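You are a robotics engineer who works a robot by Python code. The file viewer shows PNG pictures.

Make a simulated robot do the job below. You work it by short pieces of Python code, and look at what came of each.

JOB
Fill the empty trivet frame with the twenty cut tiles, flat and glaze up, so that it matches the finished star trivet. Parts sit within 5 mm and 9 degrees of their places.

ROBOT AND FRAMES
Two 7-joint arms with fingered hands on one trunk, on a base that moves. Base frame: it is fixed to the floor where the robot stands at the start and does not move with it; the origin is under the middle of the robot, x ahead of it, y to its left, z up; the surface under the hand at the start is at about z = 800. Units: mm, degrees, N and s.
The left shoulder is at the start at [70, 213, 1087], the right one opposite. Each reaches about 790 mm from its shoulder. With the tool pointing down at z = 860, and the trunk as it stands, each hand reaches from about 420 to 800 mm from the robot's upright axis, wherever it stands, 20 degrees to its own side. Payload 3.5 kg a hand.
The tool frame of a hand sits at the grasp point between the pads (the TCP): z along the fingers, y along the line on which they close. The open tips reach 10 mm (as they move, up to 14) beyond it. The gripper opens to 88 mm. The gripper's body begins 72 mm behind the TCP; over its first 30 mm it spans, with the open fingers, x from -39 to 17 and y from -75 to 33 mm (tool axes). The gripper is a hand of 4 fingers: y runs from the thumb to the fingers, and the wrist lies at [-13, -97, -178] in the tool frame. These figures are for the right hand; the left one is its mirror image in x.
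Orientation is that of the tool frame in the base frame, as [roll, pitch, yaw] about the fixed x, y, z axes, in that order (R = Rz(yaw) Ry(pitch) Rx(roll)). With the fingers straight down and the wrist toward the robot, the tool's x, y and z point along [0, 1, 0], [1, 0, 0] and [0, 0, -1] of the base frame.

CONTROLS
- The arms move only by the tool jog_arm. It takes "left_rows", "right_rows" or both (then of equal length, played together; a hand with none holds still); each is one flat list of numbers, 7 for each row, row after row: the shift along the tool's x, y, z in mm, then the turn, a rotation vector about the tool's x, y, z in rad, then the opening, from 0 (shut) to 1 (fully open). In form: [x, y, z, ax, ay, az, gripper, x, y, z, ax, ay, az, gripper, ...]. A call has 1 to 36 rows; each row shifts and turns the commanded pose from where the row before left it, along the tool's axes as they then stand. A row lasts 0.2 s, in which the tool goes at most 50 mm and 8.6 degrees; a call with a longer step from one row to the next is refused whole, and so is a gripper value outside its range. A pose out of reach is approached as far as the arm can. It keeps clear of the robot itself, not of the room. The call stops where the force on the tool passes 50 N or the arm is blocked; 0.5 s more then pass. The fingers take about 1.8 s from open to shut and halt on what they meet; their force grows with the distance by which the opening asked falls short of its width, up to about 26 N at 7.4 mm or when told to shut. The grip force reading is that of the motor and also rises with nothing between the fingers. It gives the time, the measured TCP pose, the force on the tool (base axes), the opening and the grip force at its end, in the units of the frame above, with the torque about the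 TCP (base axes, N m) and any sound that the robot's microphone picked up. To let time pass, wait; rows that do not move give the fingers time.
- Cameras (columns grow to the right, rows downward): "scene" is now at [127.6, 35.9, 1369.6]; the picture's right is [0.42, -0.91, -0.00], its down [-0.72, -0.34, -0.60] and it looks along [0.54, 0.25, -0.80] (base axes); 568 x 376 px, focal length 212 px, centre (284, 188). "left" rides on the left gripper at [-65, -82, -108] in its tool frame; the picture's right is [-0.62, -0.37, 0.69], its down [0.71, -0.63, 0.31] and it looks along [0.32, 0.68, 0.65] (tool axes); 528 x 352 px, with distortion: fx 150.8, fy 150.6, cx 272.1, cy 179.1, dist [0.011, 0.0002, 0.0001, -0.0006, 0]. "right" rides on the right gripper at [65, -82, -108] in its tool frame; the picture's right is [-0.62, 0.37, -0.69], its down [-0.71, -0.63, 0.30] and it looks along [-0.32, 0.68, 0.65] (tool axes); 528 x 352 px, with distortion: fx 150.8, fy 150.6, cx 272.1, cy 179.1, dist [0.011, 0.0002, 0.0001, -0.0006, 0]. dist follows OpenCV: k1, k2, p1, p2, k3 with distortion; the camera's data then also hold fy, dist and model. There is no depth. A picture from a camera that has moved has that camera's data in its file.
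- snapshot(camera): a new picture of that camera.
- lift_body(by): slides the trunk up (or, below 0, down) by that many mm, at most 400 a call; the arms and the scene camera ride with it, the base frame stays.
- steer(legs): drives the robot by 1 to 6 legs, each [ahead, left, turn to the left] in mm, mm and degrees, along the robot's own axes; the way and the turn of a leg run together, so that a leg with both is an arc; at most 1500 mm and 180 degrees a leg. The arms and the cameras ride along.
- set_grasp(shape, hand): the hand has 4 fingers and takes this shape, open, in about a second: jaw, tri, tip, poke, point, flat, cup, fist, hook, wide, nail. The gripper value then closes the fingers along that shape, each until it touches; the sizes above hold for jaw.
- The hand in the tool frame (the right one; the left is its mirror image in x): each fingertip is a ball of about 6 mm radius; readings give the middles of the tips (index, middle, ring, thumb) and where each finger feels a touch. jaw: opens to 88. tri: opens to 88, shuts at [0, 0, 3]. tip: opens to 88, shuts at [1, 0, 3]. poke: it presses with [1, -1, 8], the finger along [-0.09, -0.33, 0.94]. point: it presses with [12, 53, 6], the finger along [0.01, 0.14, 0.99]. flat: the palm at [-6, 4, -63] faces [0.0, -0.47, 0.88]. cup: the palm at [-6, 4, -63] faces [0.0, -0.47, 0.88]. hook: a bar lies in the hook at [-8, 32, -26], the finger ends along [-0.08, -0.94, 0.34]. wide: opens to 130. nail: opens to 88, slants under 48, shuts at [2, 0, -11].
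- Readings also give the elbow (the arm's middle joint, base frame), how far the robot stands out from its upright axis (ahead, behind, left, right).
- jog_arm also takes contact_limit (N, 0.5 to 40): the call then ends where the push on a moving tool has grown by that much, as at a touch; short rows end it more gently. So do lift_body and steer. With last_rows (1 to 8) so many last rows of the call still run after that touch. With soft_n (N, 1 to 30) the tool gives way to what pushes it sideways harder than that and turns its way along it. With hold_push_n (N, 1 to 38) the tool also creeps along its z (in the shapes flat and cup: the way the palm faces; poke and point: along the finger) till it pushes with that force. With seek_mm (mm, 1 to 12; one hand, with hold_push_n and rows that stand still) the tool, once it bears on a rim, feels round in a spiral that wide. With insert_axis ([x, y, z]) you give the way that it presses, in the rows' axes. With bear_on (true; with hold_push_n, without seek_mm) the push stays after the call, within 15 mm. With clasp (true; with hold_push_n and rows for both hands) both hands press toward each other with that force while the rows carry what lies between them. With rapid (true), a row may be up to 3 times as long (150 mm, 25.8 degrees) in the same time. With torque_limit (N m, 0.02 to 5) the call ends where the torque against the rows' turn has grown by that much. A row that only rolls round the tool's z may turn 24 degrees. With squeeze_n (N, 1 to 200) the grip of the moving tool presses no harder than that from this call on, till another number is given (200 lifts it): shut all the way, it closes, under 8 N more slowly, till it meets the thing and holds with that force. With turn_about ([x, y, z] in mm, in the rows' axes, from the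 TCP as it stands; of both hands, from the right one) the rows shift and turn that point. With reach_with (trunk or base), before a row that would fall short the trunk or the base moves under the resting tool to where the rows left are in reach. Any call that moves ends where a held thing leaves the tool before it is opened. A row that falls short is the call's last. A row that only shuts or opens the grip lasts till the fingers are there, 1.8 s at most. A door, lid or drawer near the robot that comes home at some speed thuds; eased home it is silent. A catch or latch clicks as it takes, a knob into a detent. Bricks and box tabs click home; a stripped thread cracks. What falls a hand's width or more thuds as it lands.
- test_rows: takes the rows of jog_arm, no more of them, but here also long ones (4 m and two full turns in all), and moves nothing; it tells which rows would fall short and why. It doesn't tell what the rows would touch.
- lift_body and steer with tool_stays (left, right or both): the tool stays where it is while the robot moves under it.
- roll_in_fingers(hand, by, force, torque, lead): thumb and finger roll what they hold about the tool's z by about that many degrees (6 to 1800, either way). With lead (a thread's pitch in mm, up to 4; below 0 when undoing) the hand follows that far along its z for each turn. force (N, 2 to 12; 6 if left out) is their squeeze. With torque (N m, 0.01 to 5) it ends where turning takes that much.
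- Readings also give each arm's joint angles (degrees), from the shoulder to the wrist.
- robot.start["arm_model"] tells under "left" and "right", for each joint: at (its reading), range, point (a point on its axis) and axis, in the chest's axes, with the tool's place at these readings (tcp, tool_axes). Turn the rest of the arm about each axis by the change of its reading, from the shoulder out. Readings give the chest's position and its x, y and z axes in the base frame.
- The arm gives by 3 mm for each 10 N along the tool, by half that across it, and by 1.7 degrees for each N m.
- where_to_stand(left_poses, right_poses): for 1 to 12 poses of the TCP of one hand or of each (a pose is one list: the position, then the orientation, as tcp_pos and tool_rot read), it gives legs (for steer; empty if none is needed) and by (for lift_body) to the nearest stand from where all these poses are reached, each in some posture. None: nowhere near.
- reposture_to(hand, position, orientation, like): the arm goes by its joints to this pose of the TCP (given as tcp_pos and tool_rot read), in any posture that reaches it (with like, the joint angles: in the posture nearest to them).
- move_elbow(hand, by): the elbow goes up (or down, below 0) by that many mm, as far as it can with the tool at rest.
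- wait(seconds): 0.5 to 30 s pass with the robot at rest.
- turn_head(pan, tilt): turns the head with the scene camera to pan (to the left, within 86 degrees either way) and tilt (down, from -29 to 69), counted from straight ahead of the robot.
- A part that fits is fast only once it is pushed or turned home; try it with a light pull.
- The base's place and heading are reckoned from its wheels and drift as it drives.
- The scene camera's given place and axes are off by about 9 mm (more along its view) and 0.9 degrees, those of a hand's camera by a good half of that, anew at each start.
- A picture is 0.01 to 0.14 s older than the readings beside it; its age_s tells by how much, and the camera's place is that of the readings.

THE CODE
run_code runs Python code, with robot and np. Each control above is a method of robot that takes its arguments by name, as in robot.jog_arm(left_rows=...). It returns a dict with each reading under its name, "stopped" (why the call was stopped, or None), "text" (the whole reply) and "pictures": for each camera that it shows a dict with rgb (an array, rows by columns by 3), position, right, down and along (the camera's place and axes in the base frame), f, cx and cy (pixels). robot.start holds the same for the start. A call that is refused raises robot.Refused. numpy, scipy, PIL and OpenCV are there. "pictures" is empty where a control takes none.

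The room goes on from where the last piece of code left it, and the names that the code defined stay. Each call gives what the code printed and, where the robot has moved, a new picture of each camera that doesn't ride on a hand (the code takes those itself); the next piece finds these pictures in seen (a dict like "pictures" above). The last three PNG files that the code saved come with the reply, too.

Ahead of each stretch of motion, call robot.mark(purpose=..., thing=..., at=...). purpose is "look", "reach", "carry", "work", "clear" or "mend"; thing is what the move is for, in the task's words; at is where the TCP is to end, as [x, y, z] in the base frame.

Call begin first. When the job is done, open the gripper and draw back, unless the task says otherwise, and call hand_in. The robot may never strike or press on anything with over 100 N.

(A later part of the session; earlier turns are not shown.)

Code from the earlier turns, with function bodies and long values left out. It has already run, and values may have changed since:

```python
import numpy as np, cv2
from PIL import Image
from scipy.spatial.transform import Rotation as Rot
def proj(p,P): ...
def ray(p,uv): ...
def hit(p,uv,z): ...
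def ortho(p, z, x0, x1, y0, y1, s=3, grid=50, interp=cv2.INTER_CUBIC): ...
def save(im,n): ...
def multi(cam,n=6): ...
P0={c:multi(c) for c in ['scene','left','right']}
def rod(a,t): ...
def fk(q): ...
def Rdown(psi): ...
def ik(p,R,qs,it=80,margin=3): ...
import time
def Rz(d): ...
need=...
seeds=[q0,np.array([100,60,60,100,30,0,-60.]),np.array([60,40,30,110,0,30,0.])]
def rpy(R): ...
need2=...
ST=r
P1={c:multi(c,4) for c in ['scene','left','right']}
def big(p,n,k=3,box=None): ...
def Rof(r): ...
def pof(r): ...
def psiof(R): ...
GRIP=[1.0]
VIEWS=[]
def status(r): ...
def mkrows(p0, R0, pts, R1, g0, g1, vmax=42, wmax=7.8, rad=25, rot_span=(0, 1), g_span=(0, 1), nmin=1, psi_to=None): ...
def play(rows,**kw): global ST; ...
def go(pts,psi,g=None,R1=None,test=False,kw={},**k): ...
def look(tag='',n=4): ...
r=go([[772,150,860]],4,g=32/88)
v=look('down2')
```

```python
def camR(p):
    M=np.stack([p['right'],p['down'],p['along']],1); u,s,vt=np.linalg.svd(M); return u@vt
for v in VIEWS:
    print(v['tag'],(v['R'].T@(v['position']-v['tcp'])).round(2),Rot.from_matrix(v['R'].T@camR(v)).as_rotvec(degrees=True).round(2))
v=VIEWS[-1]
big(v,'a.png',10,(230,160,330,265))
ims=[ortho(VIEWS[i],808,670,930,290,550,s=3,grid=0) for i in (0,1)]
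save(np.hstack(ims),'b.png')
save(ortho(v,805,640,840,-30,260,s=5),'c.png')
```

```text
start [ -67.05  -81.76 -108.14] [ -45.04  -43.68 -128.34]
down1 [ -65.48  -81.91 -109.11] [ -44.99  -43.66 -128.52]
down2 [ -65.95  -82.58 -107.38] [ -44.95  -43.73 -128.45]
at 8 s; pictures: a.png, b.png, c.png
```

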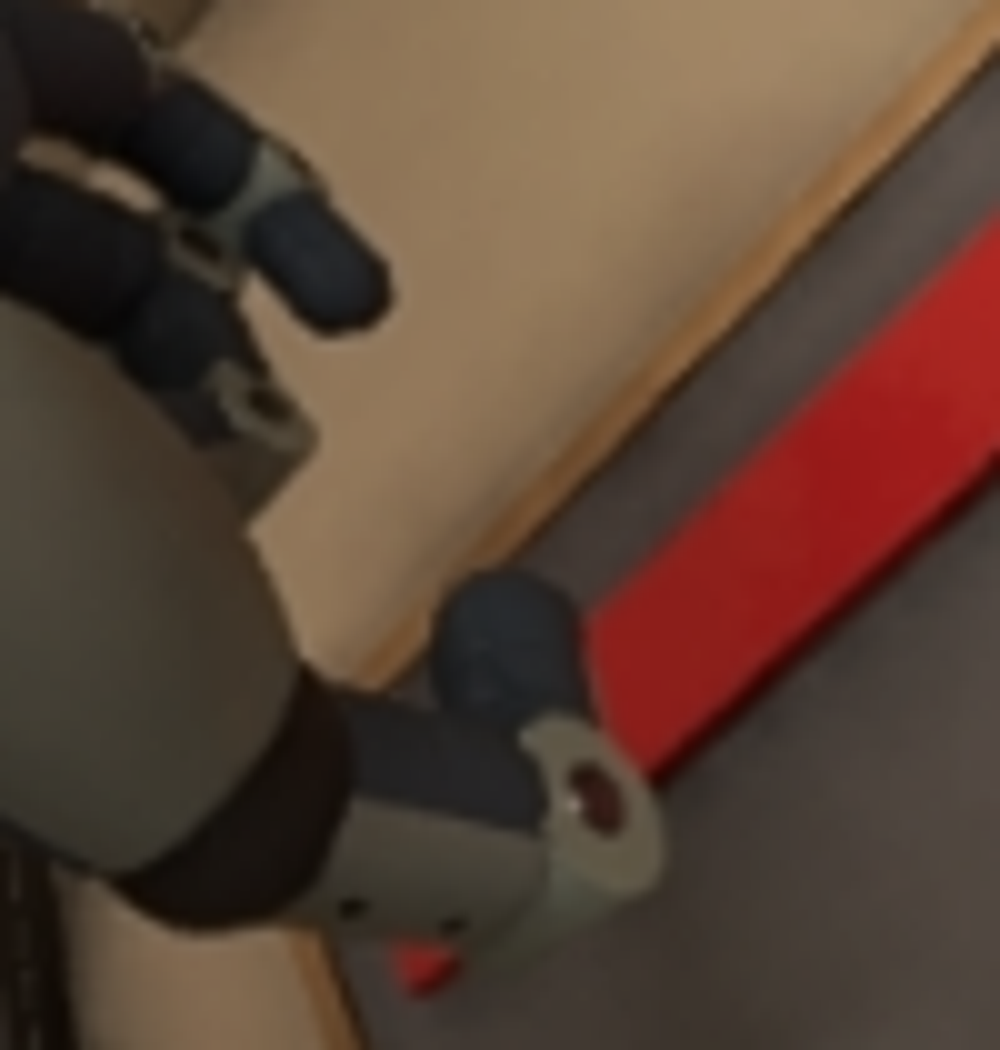

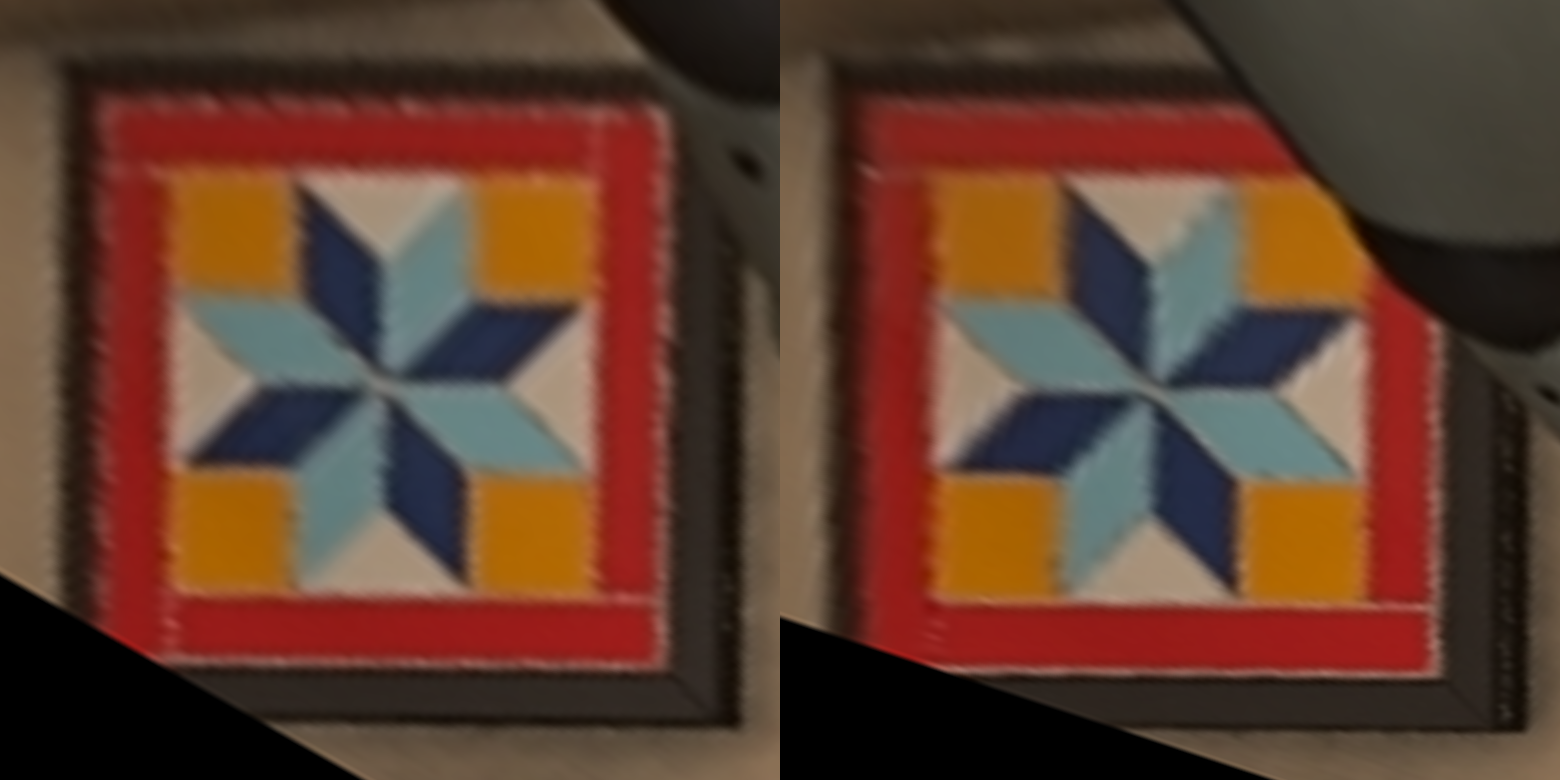

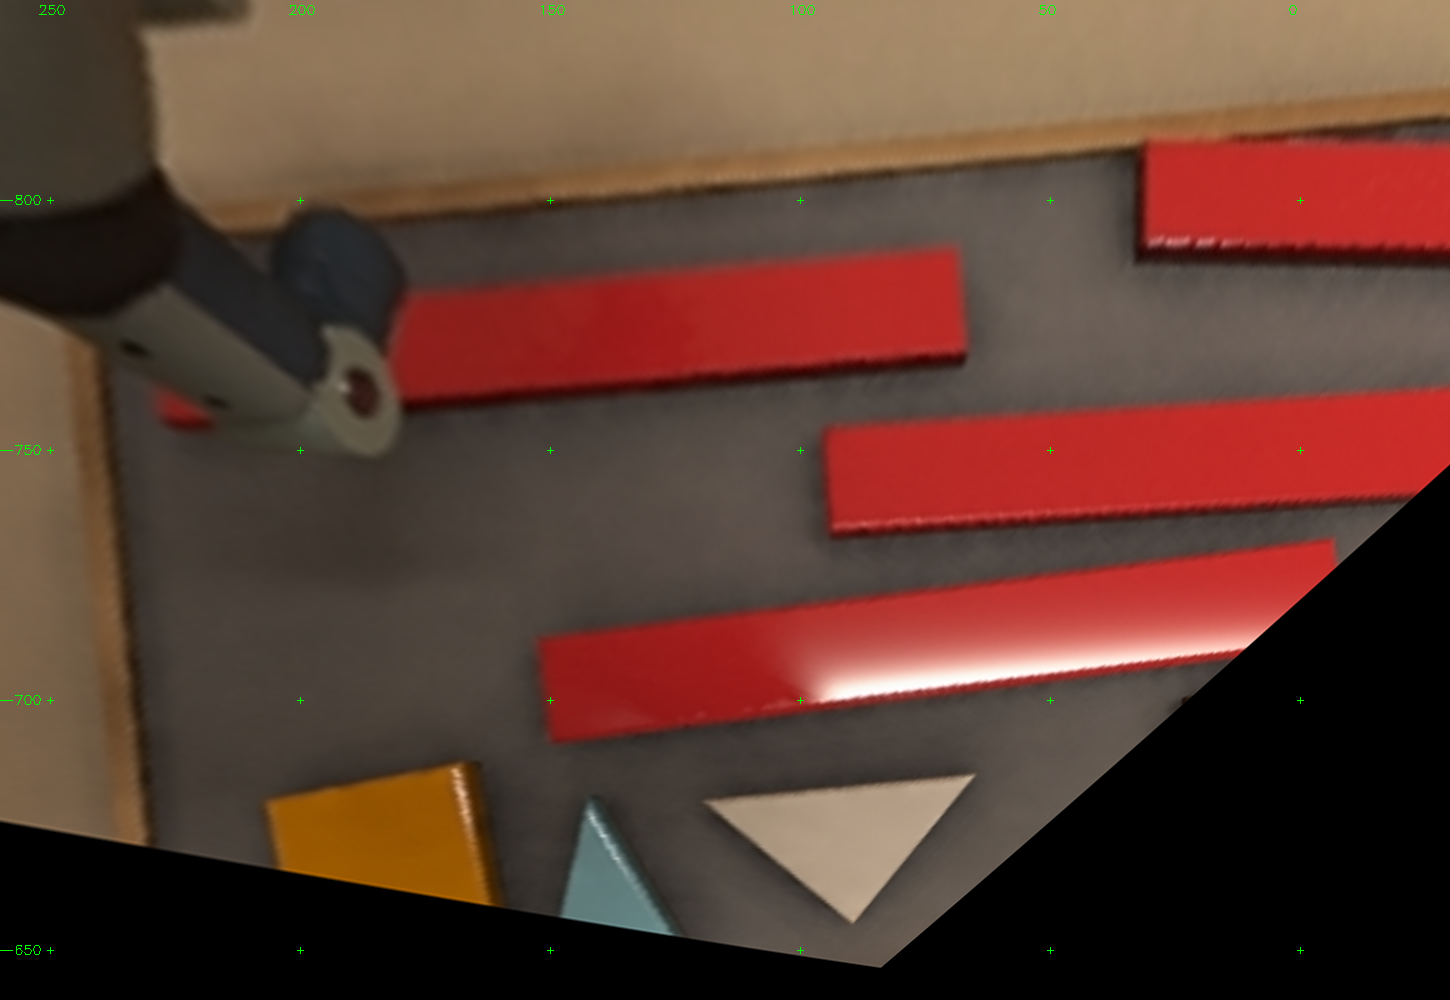

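```python
from scipy.optimize import least_squares
from scipy.special import ndtr
from scipy.ndimage import map_coordinates
def rot2(d):
    c,s=np.cos(np.radians(d)),np.sin(np.radians(d)); return np.array([[c,-s],[s,c]])
DIM=dict(sl=158.5,sw=21.,q=39.5,dw=27.5,th=27.,t=3.5)
def shape(kind,D=None):
    D=D or DIM
    if kind=='S': l,w=D['sl']/2,D['sw']/2; return np.array([[w,-l],[w,l],[-w,l],[-w,-l]])
    if kind=='Q': w=D['q']/2; return np.array([[w,-w],[w,w],[-w,w],[-w,-w]])
    if kind in 'LB':
        a=D['dw']/np.sin(np.pi/4); l=a*np.cos(np.pi/8); w=a*np.sin(np.pi/8)
        return np.array([[w,0],[0,l],[-w,0],[0,-l]])      # local x = short diagonal
    if kind=='T':
        h=D['th']; return np.array([[h/3,-h],[h/3,h],[-2*h/3,0]])   # apex toward local -x, origin at centroid
def poly(n,pose,D=None): return shape(n[0],D)@rot2(pose[2]).T+np.array(pose[:2])
def p3(xy,z): 
    xy=np.asarray(xy,float); return np.concatenate([xy,np.broadcast_to(z,xy.shape[:-1])[...,None]],-1)
def handmask(p):
    m=np.zeros(p['rgb'].shape[:2],np.uint8)
    if 'tips' not in p: return m
    pg=np.array([(0,178),(45,178),(80,186),(120,191),(215,149),(228,150),(248,158),(264,175),(266,208),(263,226),(275,226),(270,262),(240,256),(210,234),(200,268),(172,292),(168,315),(143,352),(0,352)],np.int32)
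    cv2.fillPoly(m,[pg],1)
    pc=dict(position=MT0,right=MR0[:,0],down=MR0[:,1],along=MR0[:,2],f=p['f'],fy=p['fy'],cx=p['cx'],cy=p['cy'],dist=p['dist'])
    it=proj(pc,p['tips'][0]); th=proj(pc,p['tips'][3]); I=lambda a:tuple(int(round(x)) for x in a)
    cv2.line(m,(238,168),I(it),1,19)
    if p['gap']>75: cv2.line(m,(265,238),I(th),1,32)
    else:
        j=th+np.array([7,19]); cv2.line(m,I(j),I(th),1,23); cv2.line(m,(255,240),I(j),1,27)
    return m
MT0=np.array([-65.3,-82.,-108.2]); MR0=Rot.from_rotvec([-45.0,-43.69,-128.44],degrees=True).as_matrix()
CAL=np.zeros(6)   # shift (tool axes), turn (camera axes, deg)
def cam(p,cal=None,dv=None):
    cal=CAL if cal is None else cal
    if dv is None: dv=p.get('dv',np.zeros(6))
    Rc=camR(p); Rt=Rc@MR0.T; t=p['position']-Rt@MT0
    Rd=Rot.from_rotvec(dv[3:],degrees=True).as_matrix(); Rt=Rd@Rt; t=t+dv[:3]
    R=Rt@MR0@Rot.from_rotvec(cal[3:],degrees=True).as_matrix()
    c=dict(p); c.update(position=t+Rt@(MT0+cal[:3]),right=R[:,0],down=R[:,1],along=R[:,2],Rt=Rt,tt=t); return c
SS=np.arange(-6,6.01,.25)
def edge_obs(c,A,B,thick,mask,rng=2.5,chunk=9,trim=2.5,kind=None,win=2.6):
    # A->B counter-clockwise seen from above. Returns measured points of the top edge.
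    out=[]; L=np.linalg.norm(B-A); e=(B-A)/L; nrm=np.array([e[1],-e[0],0])
    ts=np.linspace(0,1,400); U=proj(c,A+(B-A)*ts[:,None]); H,W=mask.shape
    ok=(U[:,0]>5)&(U[:,0]<W-6)&(U[:,1]>5)&(U[:,1]<H-6)
    if ok.sum()<5: return out
    d=np.linalg.norm(np.diff(U,axis=0),axis=1); d[d>20]=0; s=np.r_[0,np.cumsum(d)]
    if s[-1]<2*trim+3: return out
    t=np.interp(np.arange(trim,s[-1]-trim,.7),s,ts); P=A+(B-A)*t[:,None]; U=proj(c,P)
    T=proj(c,P+e*.1)-U; T/=np.linalg.norm(T,axis=1,keepdims=True)+1e-12; N=np.stack([T[:,1],-T[:,0]],1)
    N*=np.sign(np.sum(N*(proj(c,P+nrm*.1)-U),1))[:,None]
    w=np.sum(N*(proj(c,P-np.array([0,0,thick]))-U),1)
    ok=(U[:,0]>5)&(U[:,0]<W-6)&(U[:,1]>5)&(U[:,1]<H-6)
    for k in (-2,0,2):
        V=U+N*k; ok&=mask[np.clip(V[:,1].round().astype(int),0,H-1),np.clip(V[:,0].round().astype(int),0,W-1)]==0
    idx=np.where(ok)[0]
    if len(idx)<4: return out
    img=c['rgb'].astype(np.float32)
    for run in np.split(idx,np.where(np.diff(idx)>1)[0]+1):
      if len(run)<4: continue
      for g in np.array_split(run,max(1,int(round(len(run)*.7/chunk)))):
        S=np.arange(-rng-win,rng+win+max(0,w[g].mean())+.01,.25)
        X=(U[g][:,None,:]+N[g][:,None,:]*S[None,:,None]).astype(np.float32)
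        prof=cv2.remap(img,X[...,0],X[...,1],cv2.INTER_CUBIC,borderMode=cv2.BORDER_REPLICATE).mean(0)
        ww=max(0,w[g].mean()); best=None
        for dl in np.arange(-rng,rng+.01,.125):
            wt=np.exp(-.5*(np.maximum(0,abs(S-dl-ww/2)-ww/2)/(win*.6))**4)
            a=ndtr(-(S-dl)/SIG); b=ndtr((S-dl-ww)/SIG)
            for k in ([.25,.4,.55,.7] if ww>.3 else [.5]):
                M=np.stack([a+k*(1-a-b),b],1); Mw=M*wt[:,None]
                co=np.linalg.solve(Mw.T@M+1e-6*np.eye(2),Mw.T@prof)
                res=(((prof-M@co)**2).sum(1)*wt).sum()/wt.sum()
                mu=(prof*wt[:,None]).sum(0)/wt.sum(); var=(((prof-mu)**2).sum(1)*wt).sum()/wt.sum()
                sc=(res+6)/(var+6)
                if kind and not colok(kind,co[0],co[1]): sc+=1
                if best is None or sc<best[0]: best=(sc,dl,co,k)
        if best[0]<.2 and abs(best[1])<rng-.05:
            m=g[len(g)//2]; out.append(dict(t=t[m],uv=U[m]+N[m]*best[1],n=N[m],w=ww,sc=best[0],d=best[1],cin=best[2][0],cout=best[2][1],k=best[3],len=len(g)*.7))
    return out
SIG=.62
def colok(kind,ci,co):
    r,g,b=ci
    if kind=='S': return r>1.15*g and r>co[0]-5 and (r-g)>(co[0]-co[1])+15
    if kind=='Q': return r>1.1*b and r>co[0]+5 and (r-b)>(co[0]-co[2])+15
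    if kind=='L': return g>=r-6 and g>co[1]+10
    if kind=='B': return b>r+5 and (b-r)>(co[2]-co[0])+10
    if kind=='T': return g>co[1]+25 and r>b and b>.55*r
    return True
def tile_obs(c,n,pose,z,mask,**k):
    Pg=p3(poly(n,pose),z); out=[]
    for i in range(len(Pg)):
        for o in edge_obs(c,Pg[i],Pg[(i+1)%len(Pg)],DIM['t'],mask,kind=n[0],**k):
            o.update(e=i,name=n); out.append(o)
    return out
def wobs(o): return min(1,np.sqrt(o['len']/8))/(0.15 if o['w']<.3 else .35)
def resid(c,Pg,obs):
    e=np.array([o['e'] for o in obs]); t=np.array([o['t'] for o in obs])[:,None]
    P=Pg[e]*(1-t)+Pg[(e+1)%len(Pg)]*t
    return np.sum((proj(c,P)-np.array([o['uv'] for o in obs]))*np.array([o['n'] for o in obs]),1)
def fit_tile(c,n,pose,z,mask=None,rngs=(5,2,1.2),prior=(6,6,8)):
    if mask is None: mask=handmask(c)
    pose=np.array(pose,float); p0=pose.copy(); obs=[]
    for rg in rngs:
        obs=tile_obs(c,n,pose,z,mask,rng=rg)
        if len(obs)<3: return p0,[],None
        w=np.array([wobs(o) for o in obs])
        s=least_squares(lambda x:np.r_[resid(c,p3(poly(n,x),z),obs)*w,(x-p0)/prior],pose,loss='soft_l1',f_scale=1.5); pose=s.x
    sd=np.sqrt(np.diag(np.linalg.inv(s.jac.T@s.jac)))
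    return pose,obs,np.r_[sd,np.std(resid(c,p3(poly(n,pose),z),obs))]
TILE=dict(S1=[772,148,4],S2=[749,17,3],S3=[710,73,7],S4=[800,-45,-1],Q1=[664,183,10],Q2=[617,87,3],Q3=[683,4,3],Q4=[636,-90,3],
 L1=[506,167,1],L2=[521,-13,7],L3=[640,-3,15],L4=[646,138,98],B1=[556,172,1],B2=[513,77,1],B3=[574,-7,11],B4=[583,-96,5],
 T1=[674,92,6],T2=[692,-85,2],T3=[561,75,163],T4=[532,-120,16])
ZT=805.
def draw(c,items,n,k=3,box=None,obs=None):
    im=cv2.resize(c['rgb'],None,fx=k,fy=k,interpolation=cv2.INTER_CUBIC)
    for Pg in items:
        Q=np.concatenate([Pg[i]+(Pg[(i+1)%len(Pg)]-Pg[i])*np.linspace(0,1,8)[:,None] for i in range(len(Pg))])
        U=(proj(c,Q)+.5)*k-.5
        if abs(U).max()<8000: cv2.polylines(im,[(U*16).astype(np.int32)],True,(0,255,0),1,cv2.LINE_AA,4)
    for o in obs or []:
        cv2.circle(im,tuple((((o['uv']+.5)*k-.5)*16).astype(int)),32,(255,0,255) if o['w']<.3 else (0,255,255),-1,cv2.LINE_AA,4)
    if box: im=im[int(box[1]*k):int(box[3]*k),int(box[0]*k):int(box[2]*k)]
    if n: save(im,n)
    return im
t0=time.time()
for vi,v in enumerate(VIEWS):
    c=cam(v); m=handmask(v); v['fits']={}; items=[]; allo=[]
    for n in TILE:
        pose,obs,sd=fit_tile(c,n,TILE[n],ZT,m,rngs=(4,1.5))
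        if sd is not None:
            v['fits'][n]=(pose,obs); print(vi,n,pose.round(1),len(obs),sd.round(2)); items.append(p3(poly(n,pose),ZT)); allo+=obs
    draw(c,items,f'v{vi}.png',obs=allo)
print(time.time()-t0)
```

```text
0 S1 [776.6 148.3   5. ] 10 [0.55 5.99 0.32 0.06]
0 S2 [752.8  15.6   3.5] 15 [0.14 0.4  0.19 0.04]
0 S3 [715.8  71.7   7.1] 16 [0.13 0.37 0.17 0.07]
0 S4 [803.9 -45.1  -1. ] 12 [0.28 6.   0.38 0.51]
0 Q1 [668.8 182.3  11.3] 7 [0.27 0.23 1.53 0.06]
0 Q2 [620.3  86.1   5.5] 9 [0.23 0.17 0.95 0.23]
0 Q3 [687.    1.    4.4] 7 [0.33 0.25 1.67 0.11]
0 Q4 [638.5 -94.5   2.5] 9 [0.26 0.21 0.99 0.35]
0 L2 [522.7 -12.    7.4] 3 [3.02 5.29 1.01 0.03]
0 L3 [643.6  -6.3  12.9] 8 [0.36 0.79 1.08 0.19]
0 L4 [649.6 136.4  99.6] 8 [0.4  0.19 0.5  0.13]
0 B1 [558.8 171.6   0.7] 8 [0.09 0.23 0.34 0.17]
0 B2 [515.6  75.6   1.5] 11 [0.06 0.18 0.22 0.28]
0 B3 [576.8  -9.   10.8] 9 [0.11 0.32 0.44 0.31]
0 B4 [586.1 -99.2   4.9] 7 [0.14 0.21 0.41 0.22]
0 T1 [677.7  91.5   5.7] 6 [0.18 0.35 0.93 0.04]
0 T2 [695.5 -88.9   2.6] 5 [0.21 0.42 1.08 0.17]
0 T3 [564.3  73.  163.8] 10 [0.08 0.14 0.31 0.07]
1 S1 [775.1 146.9   5.3] 16 [0.13 0.29 0.21 0.35]
1 S2 [751.1  15.1   3.7] 26 [0.07 0.32 0.09 0.11]
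1 S3 [713.9  71.    7.2] 26 [0.06 0.17 0.07 0.19]
1 S4 [ 8.027e+02 -4.820e+01 -7.000e-01] 27 [0.11 0.19 0.16 0.46]
1 Q1 [666.2 183.   11. ] 10 [0.12 0.13 0.59 0.06]
1 Q2 [617.7  85.4   4.4] 20 [0.04 0.05 0.16 0.04]
1 Q3 [684.6   0.7   4.3] 14 [0.08 0.09 0.32 0.37]
1 L3 [640.6  -7.5  11.9] 14 [0.05 0.19 0.13 0.18]
1 L4 [646.7 136.5  99.2] 18 [0.21 0.08 0.27 0.39]
1 T1 [675.4  91.4   5.5] 10 [0.07 0.16 0.32 0.1 ]
1 T2 [693.6 -91.3   2.2] 12 [0.05 0.36 0.22 0.25]
2 S1 [773.5 146.4   4.9] 23 [0.11 0.11 0.17 0.34]
2 S2 [749.2  15.2   3.6] 46 [0.03 0.1  0.04 0.39]
2 S3 [711.6  72.5   7.2] 50 [0.02 0.09 0.02 0.15]
2 S4 [800.6 -45.   -1. ] 40 [0.11 6.   0.09 0.43]
2 Q1 [664.1 183.4  10.7] 11 [0.06 0.12 0.31 0.15]
2 L4 [644.4 136.6  99.2] 12 [0.16 0.18 0.48 0.18]
2 T1 [673.2  91.2   5.6] 27 [0.02 0.03 0.09 0.14]
13.661595582962036
at 8 s; pictures: v0.png, v1.png, v2.png
```

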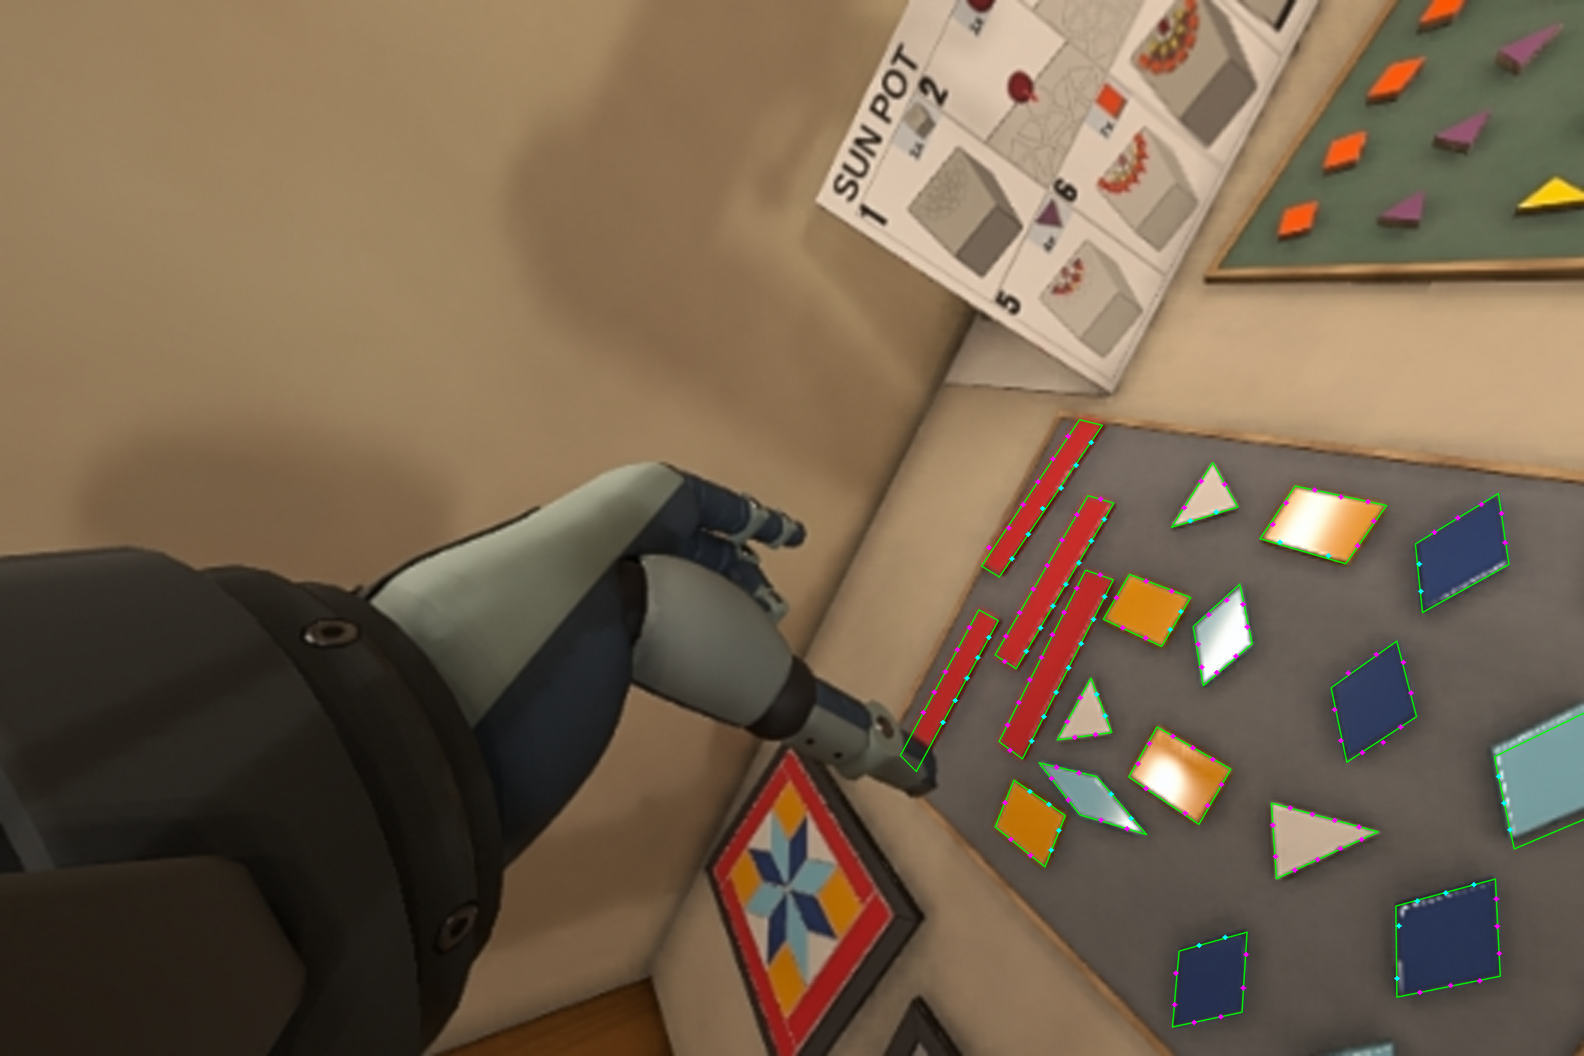

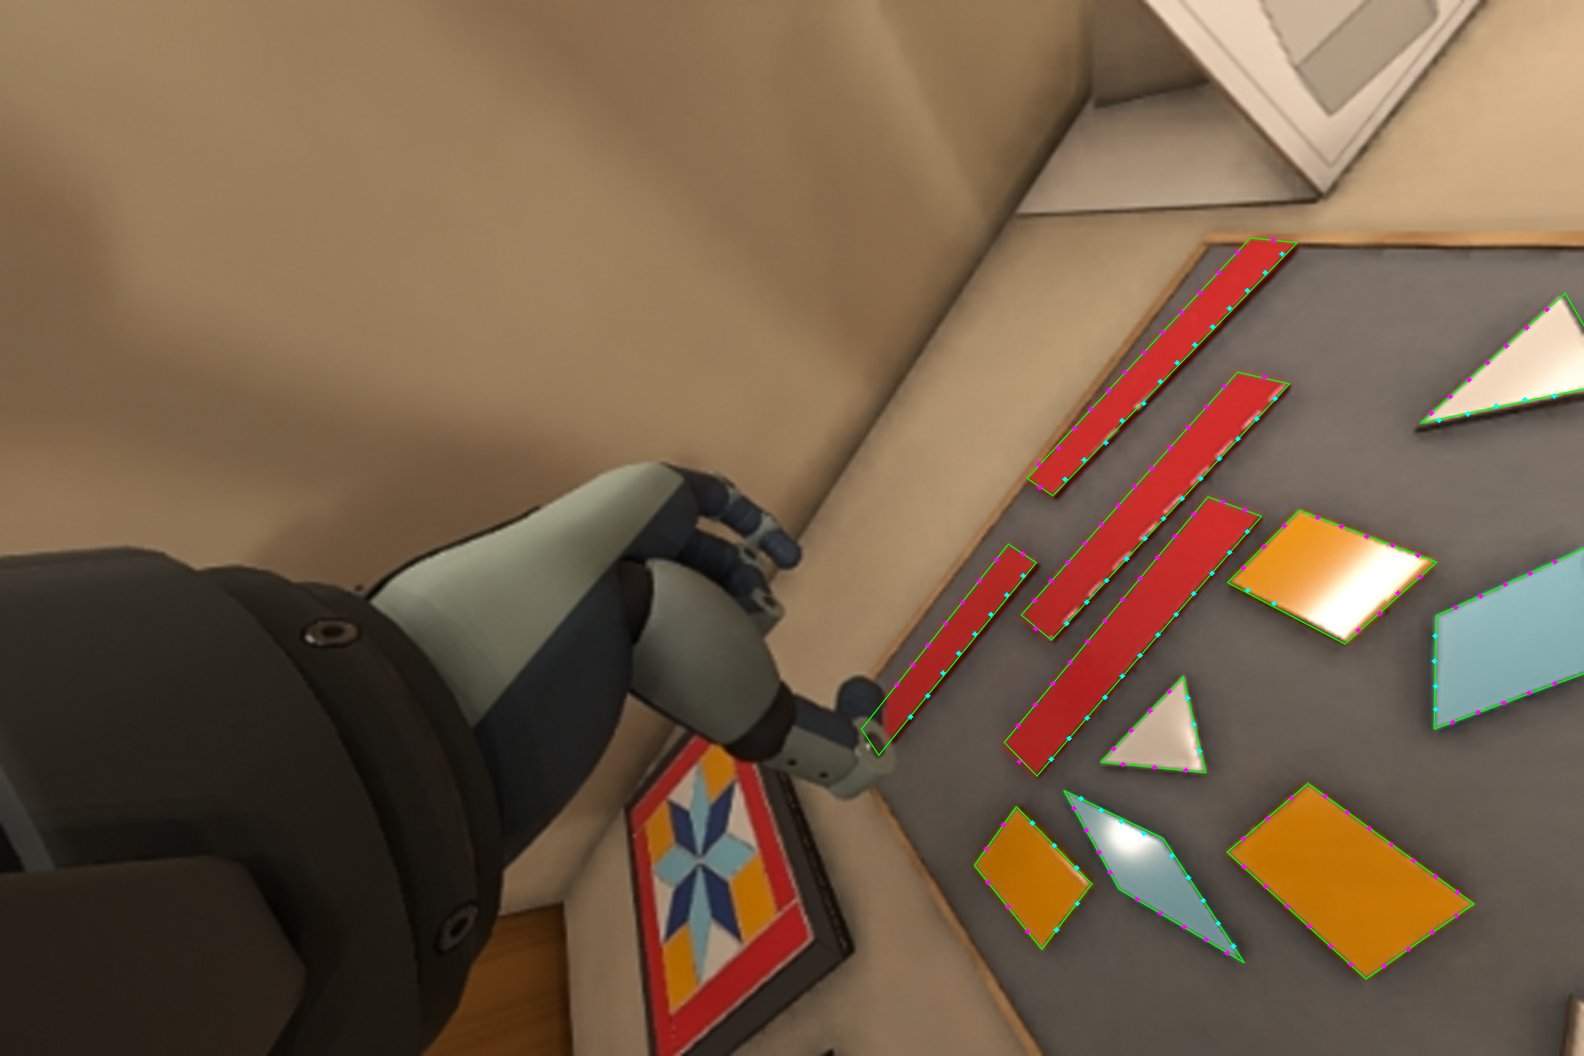

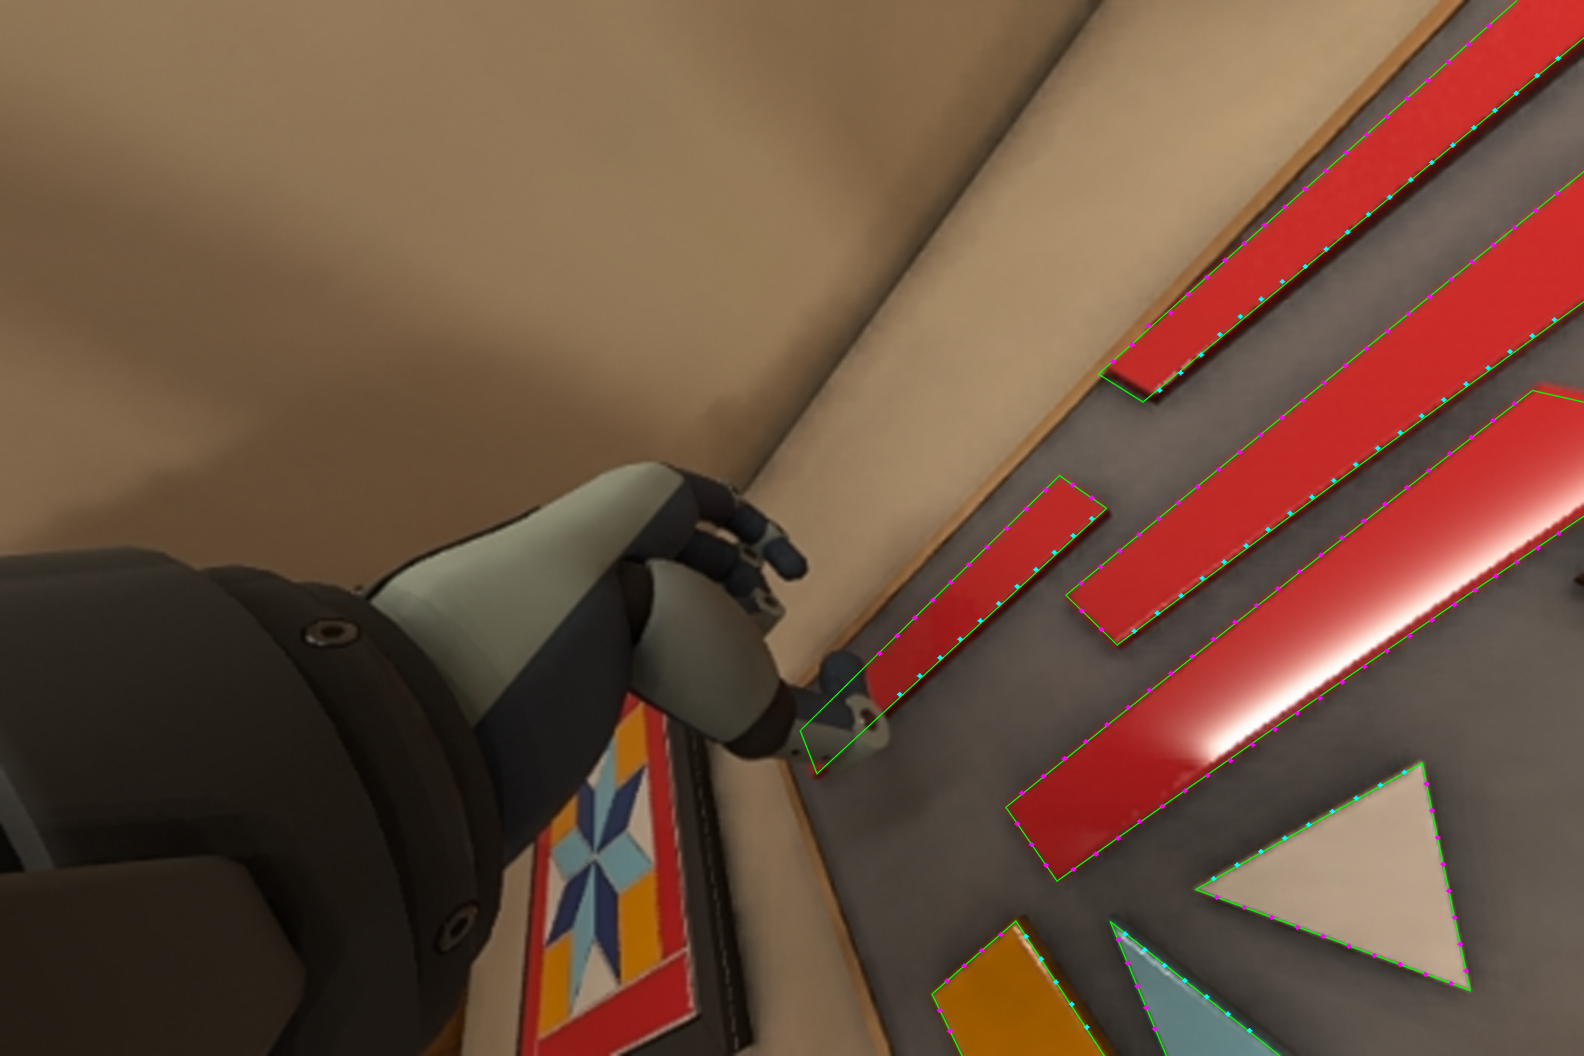

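```python
np.set_printoptions(suppress=True,linewidth=160)
def toolcam(cal=None,p=None):
    cal=CAL if cal is None else cal; p=p or VIEWS[0]
    R=MR0@Rot.from_rotvec(cal[3:],degrees=True).as_matrix()
    c=dict(p); c.update(position=MT0+cal[:3],right=R[:,0],down=R[:,1],along=R[:,2]); return c
print(proj(toolcam(),VIEWS[2]['tips'][[0,3]]),proj(toolcam(),VIEWS[1]['tips'][[0,3]]))
v=dict(P0['left']); v['tips']=np.array(robot.start['left_fingertips']); v['gap']=88; v['tag']='first'; v['free']=True
VP=v; c=cam(v); m=handmask(v); v['fits']={}
for n in TILE:
    pose,obs,sd=fit_tile(c,n,np.array(TILE[n])+[3,3,0],ZT,m,rngs=(4,1.5))
    if sd is not None: v['fits'][n]=(pose,obs)
DK=['sl','sw','q','dw','th']
def BA(views,excl=('S4',),apply=True,sp=.6,sr=.1,tipobs=()):
    global CAL,ZT
    names=sorted({n for v in views for n in v['fits'] if n not in excl and n in TILE})
    nv=len(views)
    x0=np.r_[CAL,ZT,[DIM[k] for k in DK],np.concatenate([v.get('dv',np.zeros(6)) for v in views]),np.concatenate([TILE[n] for n in names])]
    def f(x):
        D=dict(DIM); D.update(zip(DK,x[7:12])); out=[x[:3]/4,x[3:6]/.5]
        for i,v in enumerate(views):
            dv=x[12+6*i:18+6*i]; c=cam(v,x[:6],dv)
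            out.append(dv/np.array([6,6,sp*2,.2,.2,1] if v.get('free') else [sp]*3+[sr]*3))
            for n,(pose,obs) in v['fits'].items():
                if n in names and obs:
                    j=12+6*nv+3*names.index(n)
                    out.append(resid(c,p3(poly(n,x[j:j+3],D),x[6]),obs)*np.array([wobs(o) for o in obs])*.6)
        for P,uv in tipobs: out.append((proj(toolcam(x[:6]),P)-uv)/.8)
        out.append((x[12+6*nv:]-x0[12+6*nv:])/20)
        return np.concatenate(out)
    s=least_squares(f,x0,loss='soft_l1',f_scale=1.5,x_scale='jac',max_nfev=25); x=s.x
    sd=np.sqrt(np.diag(np.linalg.inv(s.jac.T@s.jac)))
    print('rms',np.std(s.fun).round(2),'cal',x[:6].round(2),sd[:6].round(2),'z',x[6].round(2),sd[6].round(2),'dims',x[7:12].round(2),sd[7:12].round(2))
    for i,v in enumerate(views): print(' ',v['tag'],x[12+6*i:18+6*i].round(2))
    if apply:
        CAL=x[:6].copy(); ZT=x[6]; DIM.update(zip(DK,x[7:12]))
        for i,v in enumerate(views): v['dv']=x[12+6*i:18+6*i].copy()
        for k,n in enumerate(names): TILE[n]=x[12+6*nv+3*k:15+6*nv+3*k].copy()
def refit(v,names=None,rngs=(2.5,1.2)):
    c=cam(v); m=handmask(v); v['fits']={}
    for n in names or list(TILE):
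        pose,obs,sd=fit_tile(c,n,TILE[n],ZT,m,rngs=rngs)
        if sd is not None: v['fits'][n]=(pose,obs)
t0=time.time()
BA([VP]+VIEWS)
for v in [VP]+VIEWS: refit(v)
BA([VP]+VIEWS)
print(proj(toolcam(),VIEWS[2]['tips'][[0,3]]),time.time()-t0)
for n in TILE: print(n,np.round(TILE[n],1))
```

```text
[[261.56418048 188.40796526]
 [278.66987375 225.49450688]] [[260.11127171 183.62737868]
 [283.93299013 235.63584716]]
rms 0.74 cal [-3.76 -2.38  0.02  0.08 -0.13 -0.83] [3.06 2.62 4.   0.31 0.21 0.35] z 809.25 4.2 dims [157.56  20.7   38.44  26.81  26.39] [0.75 0.11 0.18 0.14 0.15]
  first [-2.51 -3.45 -0.85  0.01  0.23 -0.16]
  start [-0.85  0.24  0.11  0.02  0.04 -0.05]
  down1 [ 0.09 -0.01 -0.47  0.    0.   -0.03]
  down2 [ 0.68 -0.06  0.6  -0.01 -0.15  0.11]
rms 0.78 cal [-5.24 -3.55 -0.02  0.04 -0.07 -1.1 ] [3.07 2.73 4.   0.31 0.22 0.36] z 808.76 4.18 dims [157.68  20.72  38.47  26.7   26.51] [0.73 0.11 0.18 0.13 0.14]
  first [-2.95 -3.92 -1.01  0.09  0.32 -0.15]
  start [-0.38  0.34  0.32 -0.01  0.02 -0.06]
  down1 [ 0.02 -0.04 -0.62  0.02 -0.02 -0.01]
  down2 [ 0.41 -0.21  0.48 -0.03 -0.09  0.1 ]
[[257.55196159 189.43052367]
 [272.39359756 225.91922808]] 41.270604848861694
S1 [769.6 139.5   6.2]
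S2 [748.3   8.3   4.7]
S3 [710.5  63.6   8.1]
S4 [800 -45  -1]
Q1 [662.4 172.1  11.6]
Q2 [615.7  76.2   5.1]
Q3 [682.8  -6.9   5. ]
Q4 [ 635.8 -103.2    3.9]
L1 [501.2 155.5   4.4]
L2 [521.9 -25.    7.9]
L3 [639.5 -14.4  13.3]
L4 [643.8 126.6  99.9]
B1 [553.7 160.1   1.2]
B2 [511.9  64.8   2.1]
B3 [574.  -19.   10.2]
B4 [ 584.5 -109.3    4.2]
T1 [672.5  82.8   6.3]
T2 [693.  -96.9   3.1]
T3 [560.2  63.  164.4]
T4 [ 532 -120   16]
at 8 s; pictures: none, as the robot has not moved
```

```python
TIPOBS=[(VIEWS[2]['tips'][0],np.array([263.2,187.4])),(VIEWS[2]['tips'][3],np.array([280.3,224.1]))]
BA([VP]+VIEWS,tipobs=TIPOBS)
print(proj(toolcam(),VIEWS[2]['tips'][[0,3]]))
for n in TILE: print(n,np.round(TILE[n],1))
save(ortho(cam(VP),ZT+3,410,680,320,590,s=4),'a.png')
c=cam(VIEWS[2]); save(ortho(c,ZT,740,830,0,130,s=10,grid=10),'b.png')
print(c['position'],c['tt'])
```

```text
rms 0.78 cal [-0.88 -2.32 -4.54 -0.23 -0.08 -1.32] [1.3  1.69 1.99 0.28 0.21 0.34] z 813.61 2.33 dims [157.41  20.67  38.42  26.67  26.48] [0.71 0.11 0.18 0.13 0.14]
  first [-3.24 -5.45 -1.02  0.1   0.27 -0.16]
  start [-0.61  0.31  0.27 -0.02  0.04 -0.05]
  down1 [ 0.   -0.08 -0.63  0.02 -0.02 -0.01]
  down2 [ 0.62 -0.23  0.57 -0.02 -0.09  0.1 ]
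[[263.52763105 187.84557772]
 [279.64214538 223.92347723]]
S1 [769.9 144.1   6.6]
S2 [749.5  13.    5. ]
S3 [711.4  68.    8.4]
S4 [800 -45  -1]
Q1 [662.7 176.1  11.9]
Q2 [616.7  80.1   5.4]
Q3 [684.2  -2.5   5.4]
Q4 [637.9 -99.1   4.3]
L1 [501.9 158.6   4.7]
L2 [523.6 -21.6   8.2]
L3 [641.  -10.4  13.6]
L4 [644.5 130.6 100.2]
B1 [554.3 163.5   1.5]
B2 [513.1  68.1   2.5]
B3 [575.7 -15.3  10.5]
B4 [ 586.6 -105.5    4.5]
T1 [673.3  87.    6.6]
T2 [694.9 -92.4   3.4]
T3 [561.4  66.5 164.7]
T4 [ 532 -120   16]
[693.13811994  77.82670733 973.92166404] [772.13892475 149.86754379 860.9217093 ]
at 8 s; pictures: a.png, b.png
```

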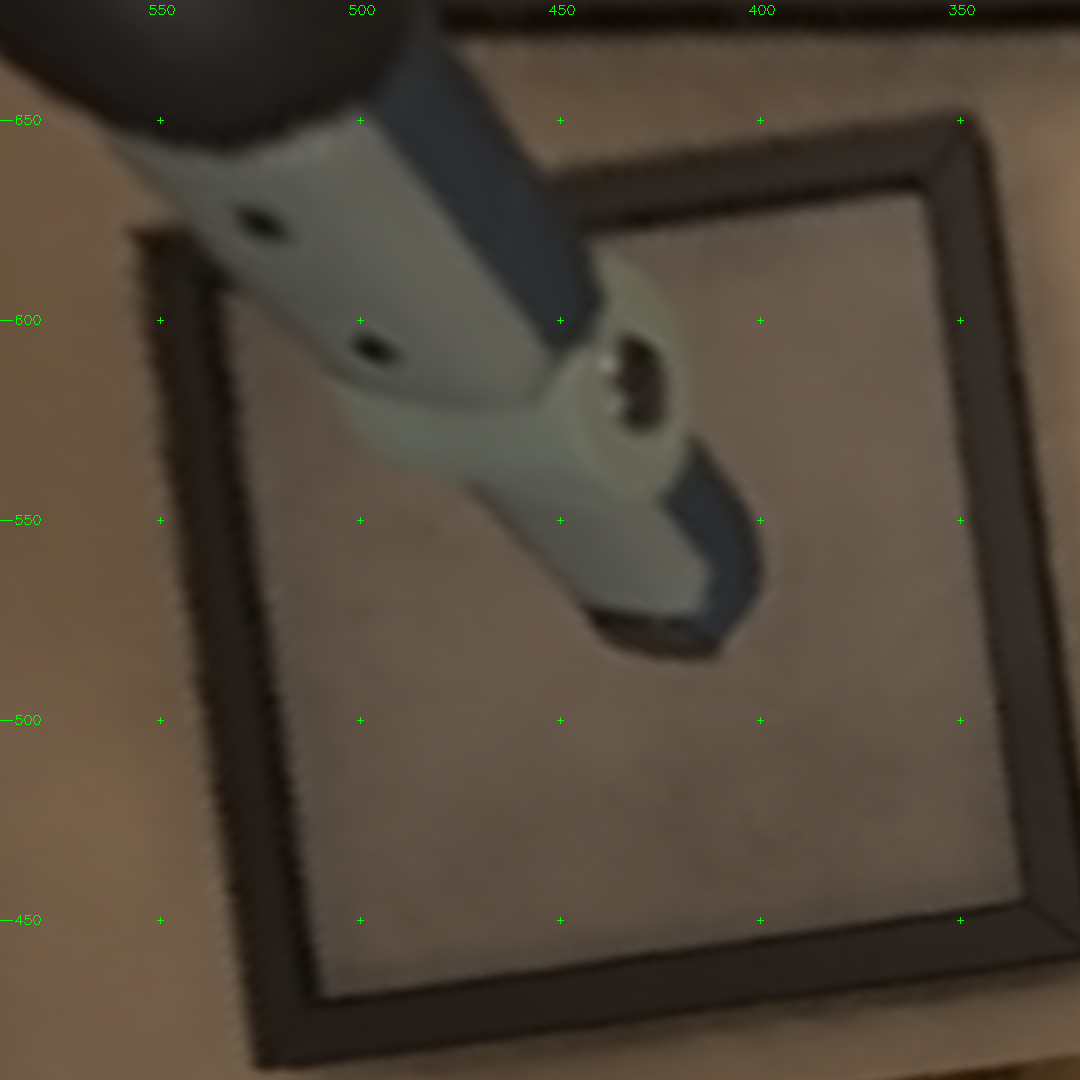

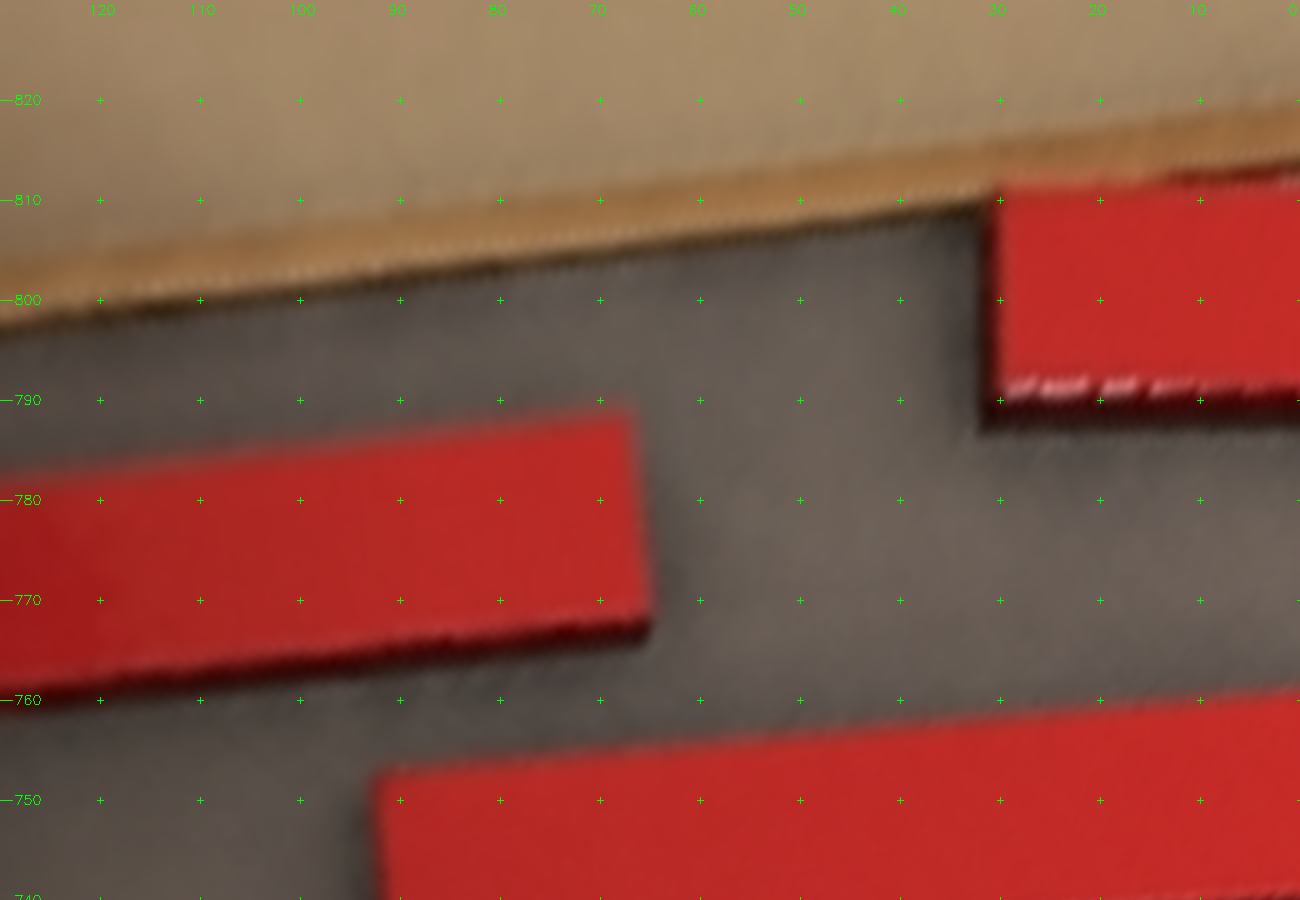

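```python
DIM['t']=5.0
CUR=[cam(VIEWS[2])['tt'],cam(VIEWS[2])['Rt']]
def play(rows,quiet=False,**kw):
    global ST
    rows=np.array(rows,float).reshape(-1,7)
    for i in range(0,len(rows),36):
        r=robot.jog_arm(left_rows=[float(x) for x in rows[i:i+36].ravel()],**kw); ST=r
        if r['stopped']: break
    GRIP[0]=float(rows[-1,6])
    p,R=CUR
    for w in rows: p=p+R@w[:3]; R=R@Rot.from_rotvec(w[3:6]).as_matrix()
    if r['stopped'] or np.linalg.norm(p-pof(r))>5: p=pof(r); R=Rof(r) if r['stopped'] and 'contact_limit' not in kw else R
    elif 'hold_push_n' in kw: p=np.r_[p[:2],pof(r)[2]]
    CUR[:]=[p,R]
    if not quiet: status(r)
    return r
def go(pts,psi,g=None,R1=None,test=False,kw={},**k):
    if np.ndim(pts)==1: pts=[pts]
    if g is None: g=GRIP[0]
    rows=mkrows(CUR[0],CUR[1],pts,Rdown(psi) if R1 is None else R1,GRIP[0],g,**k)
    if test:
        print(len(rows),robot.test_rows(left_rows=[float(x) for x in rows[:36].ravel()])['text']); return
    return play(rows,**kw)
def look(tag='',n=3):
    p=multi('left',n); p['tcp']=pof(ST); p['R']=Rof(ST); p['tips']=np.array(ST['left_fingertips']); p['gap']=ST['left_finger_gap']; p['tag']=tag; p['q']=np.array(ST['left_joint angles']); p['cmd']=(CUR[0].copy(),CUR[1].copy())
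    VIEWS.append(p); return p
for v in VIEWS: print(v['tag'],v['tcp'],cam(v,dv=np.zeros(6))['tt'].round(1),cam(v)['tt'].round(1))
tg=np.r_[TILE['S1'][:2],816]-Rdown(6.3)@np.array([-1.2,-.4,0])
robot.mark(purpose='reach',thing='red strip tile',at=[float(tg[0]),float(tg[1]),803.])
r=go(tg,6.3,vmax=20); v=look('S1 above'); print(tg,cam(v)['tt'])
refit(v); 
for n,(pose,obs) in v['fits'].items(): print(n,(pose-TILE[n]).round(2),len(obs))
draw(cam(v),[p3(poly(n,TILE[n]),ZT) for n in v['fits']],'a.png'); big(v,'b.png',10,(230,160,330,265))
```

```text
start [ 681.4   76.1 1098.6] [ 681.3   74.4 1098.6] [ 680.6   74.7 1098.9]
down1 [732.8 118.5 961. ] [732.8 118.4 961.8] [732.8 118.3 961.2]
down2 [772.  150.9 861.2] [771.5 150.1 860.3] [772.1 149.9 860.9]
t 9.5 stop None pos [771.2, 143.4, 818.0] rot [-179.8, 0.0, 96.2] F [-0.7, 0.2, 0.2] gap 31.9 gf 0.0 tips [-1.1, 22.5, -10.9] [-0.6, -22.4, -10.7]
[770.12119482 145.35092531 816.        ] [770.09627979 143.58564996 817.02739646]
S1 [-1.1   0.47 -0.38] 21
S2 [-1.49  0.75 -0.15] 53
S3 [-1.32  0.46 -0.1 ] 61
S4 [ 0.96 -0.    2.1 ] 34
Q1 [-1.16  0.65  0.26] 6
L4 [-0.77  0.26  0.43] 4
T1 [-0.19 -0.25 -0.14] 9
at 9 s; pictures: scene, a.png, b.png
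```

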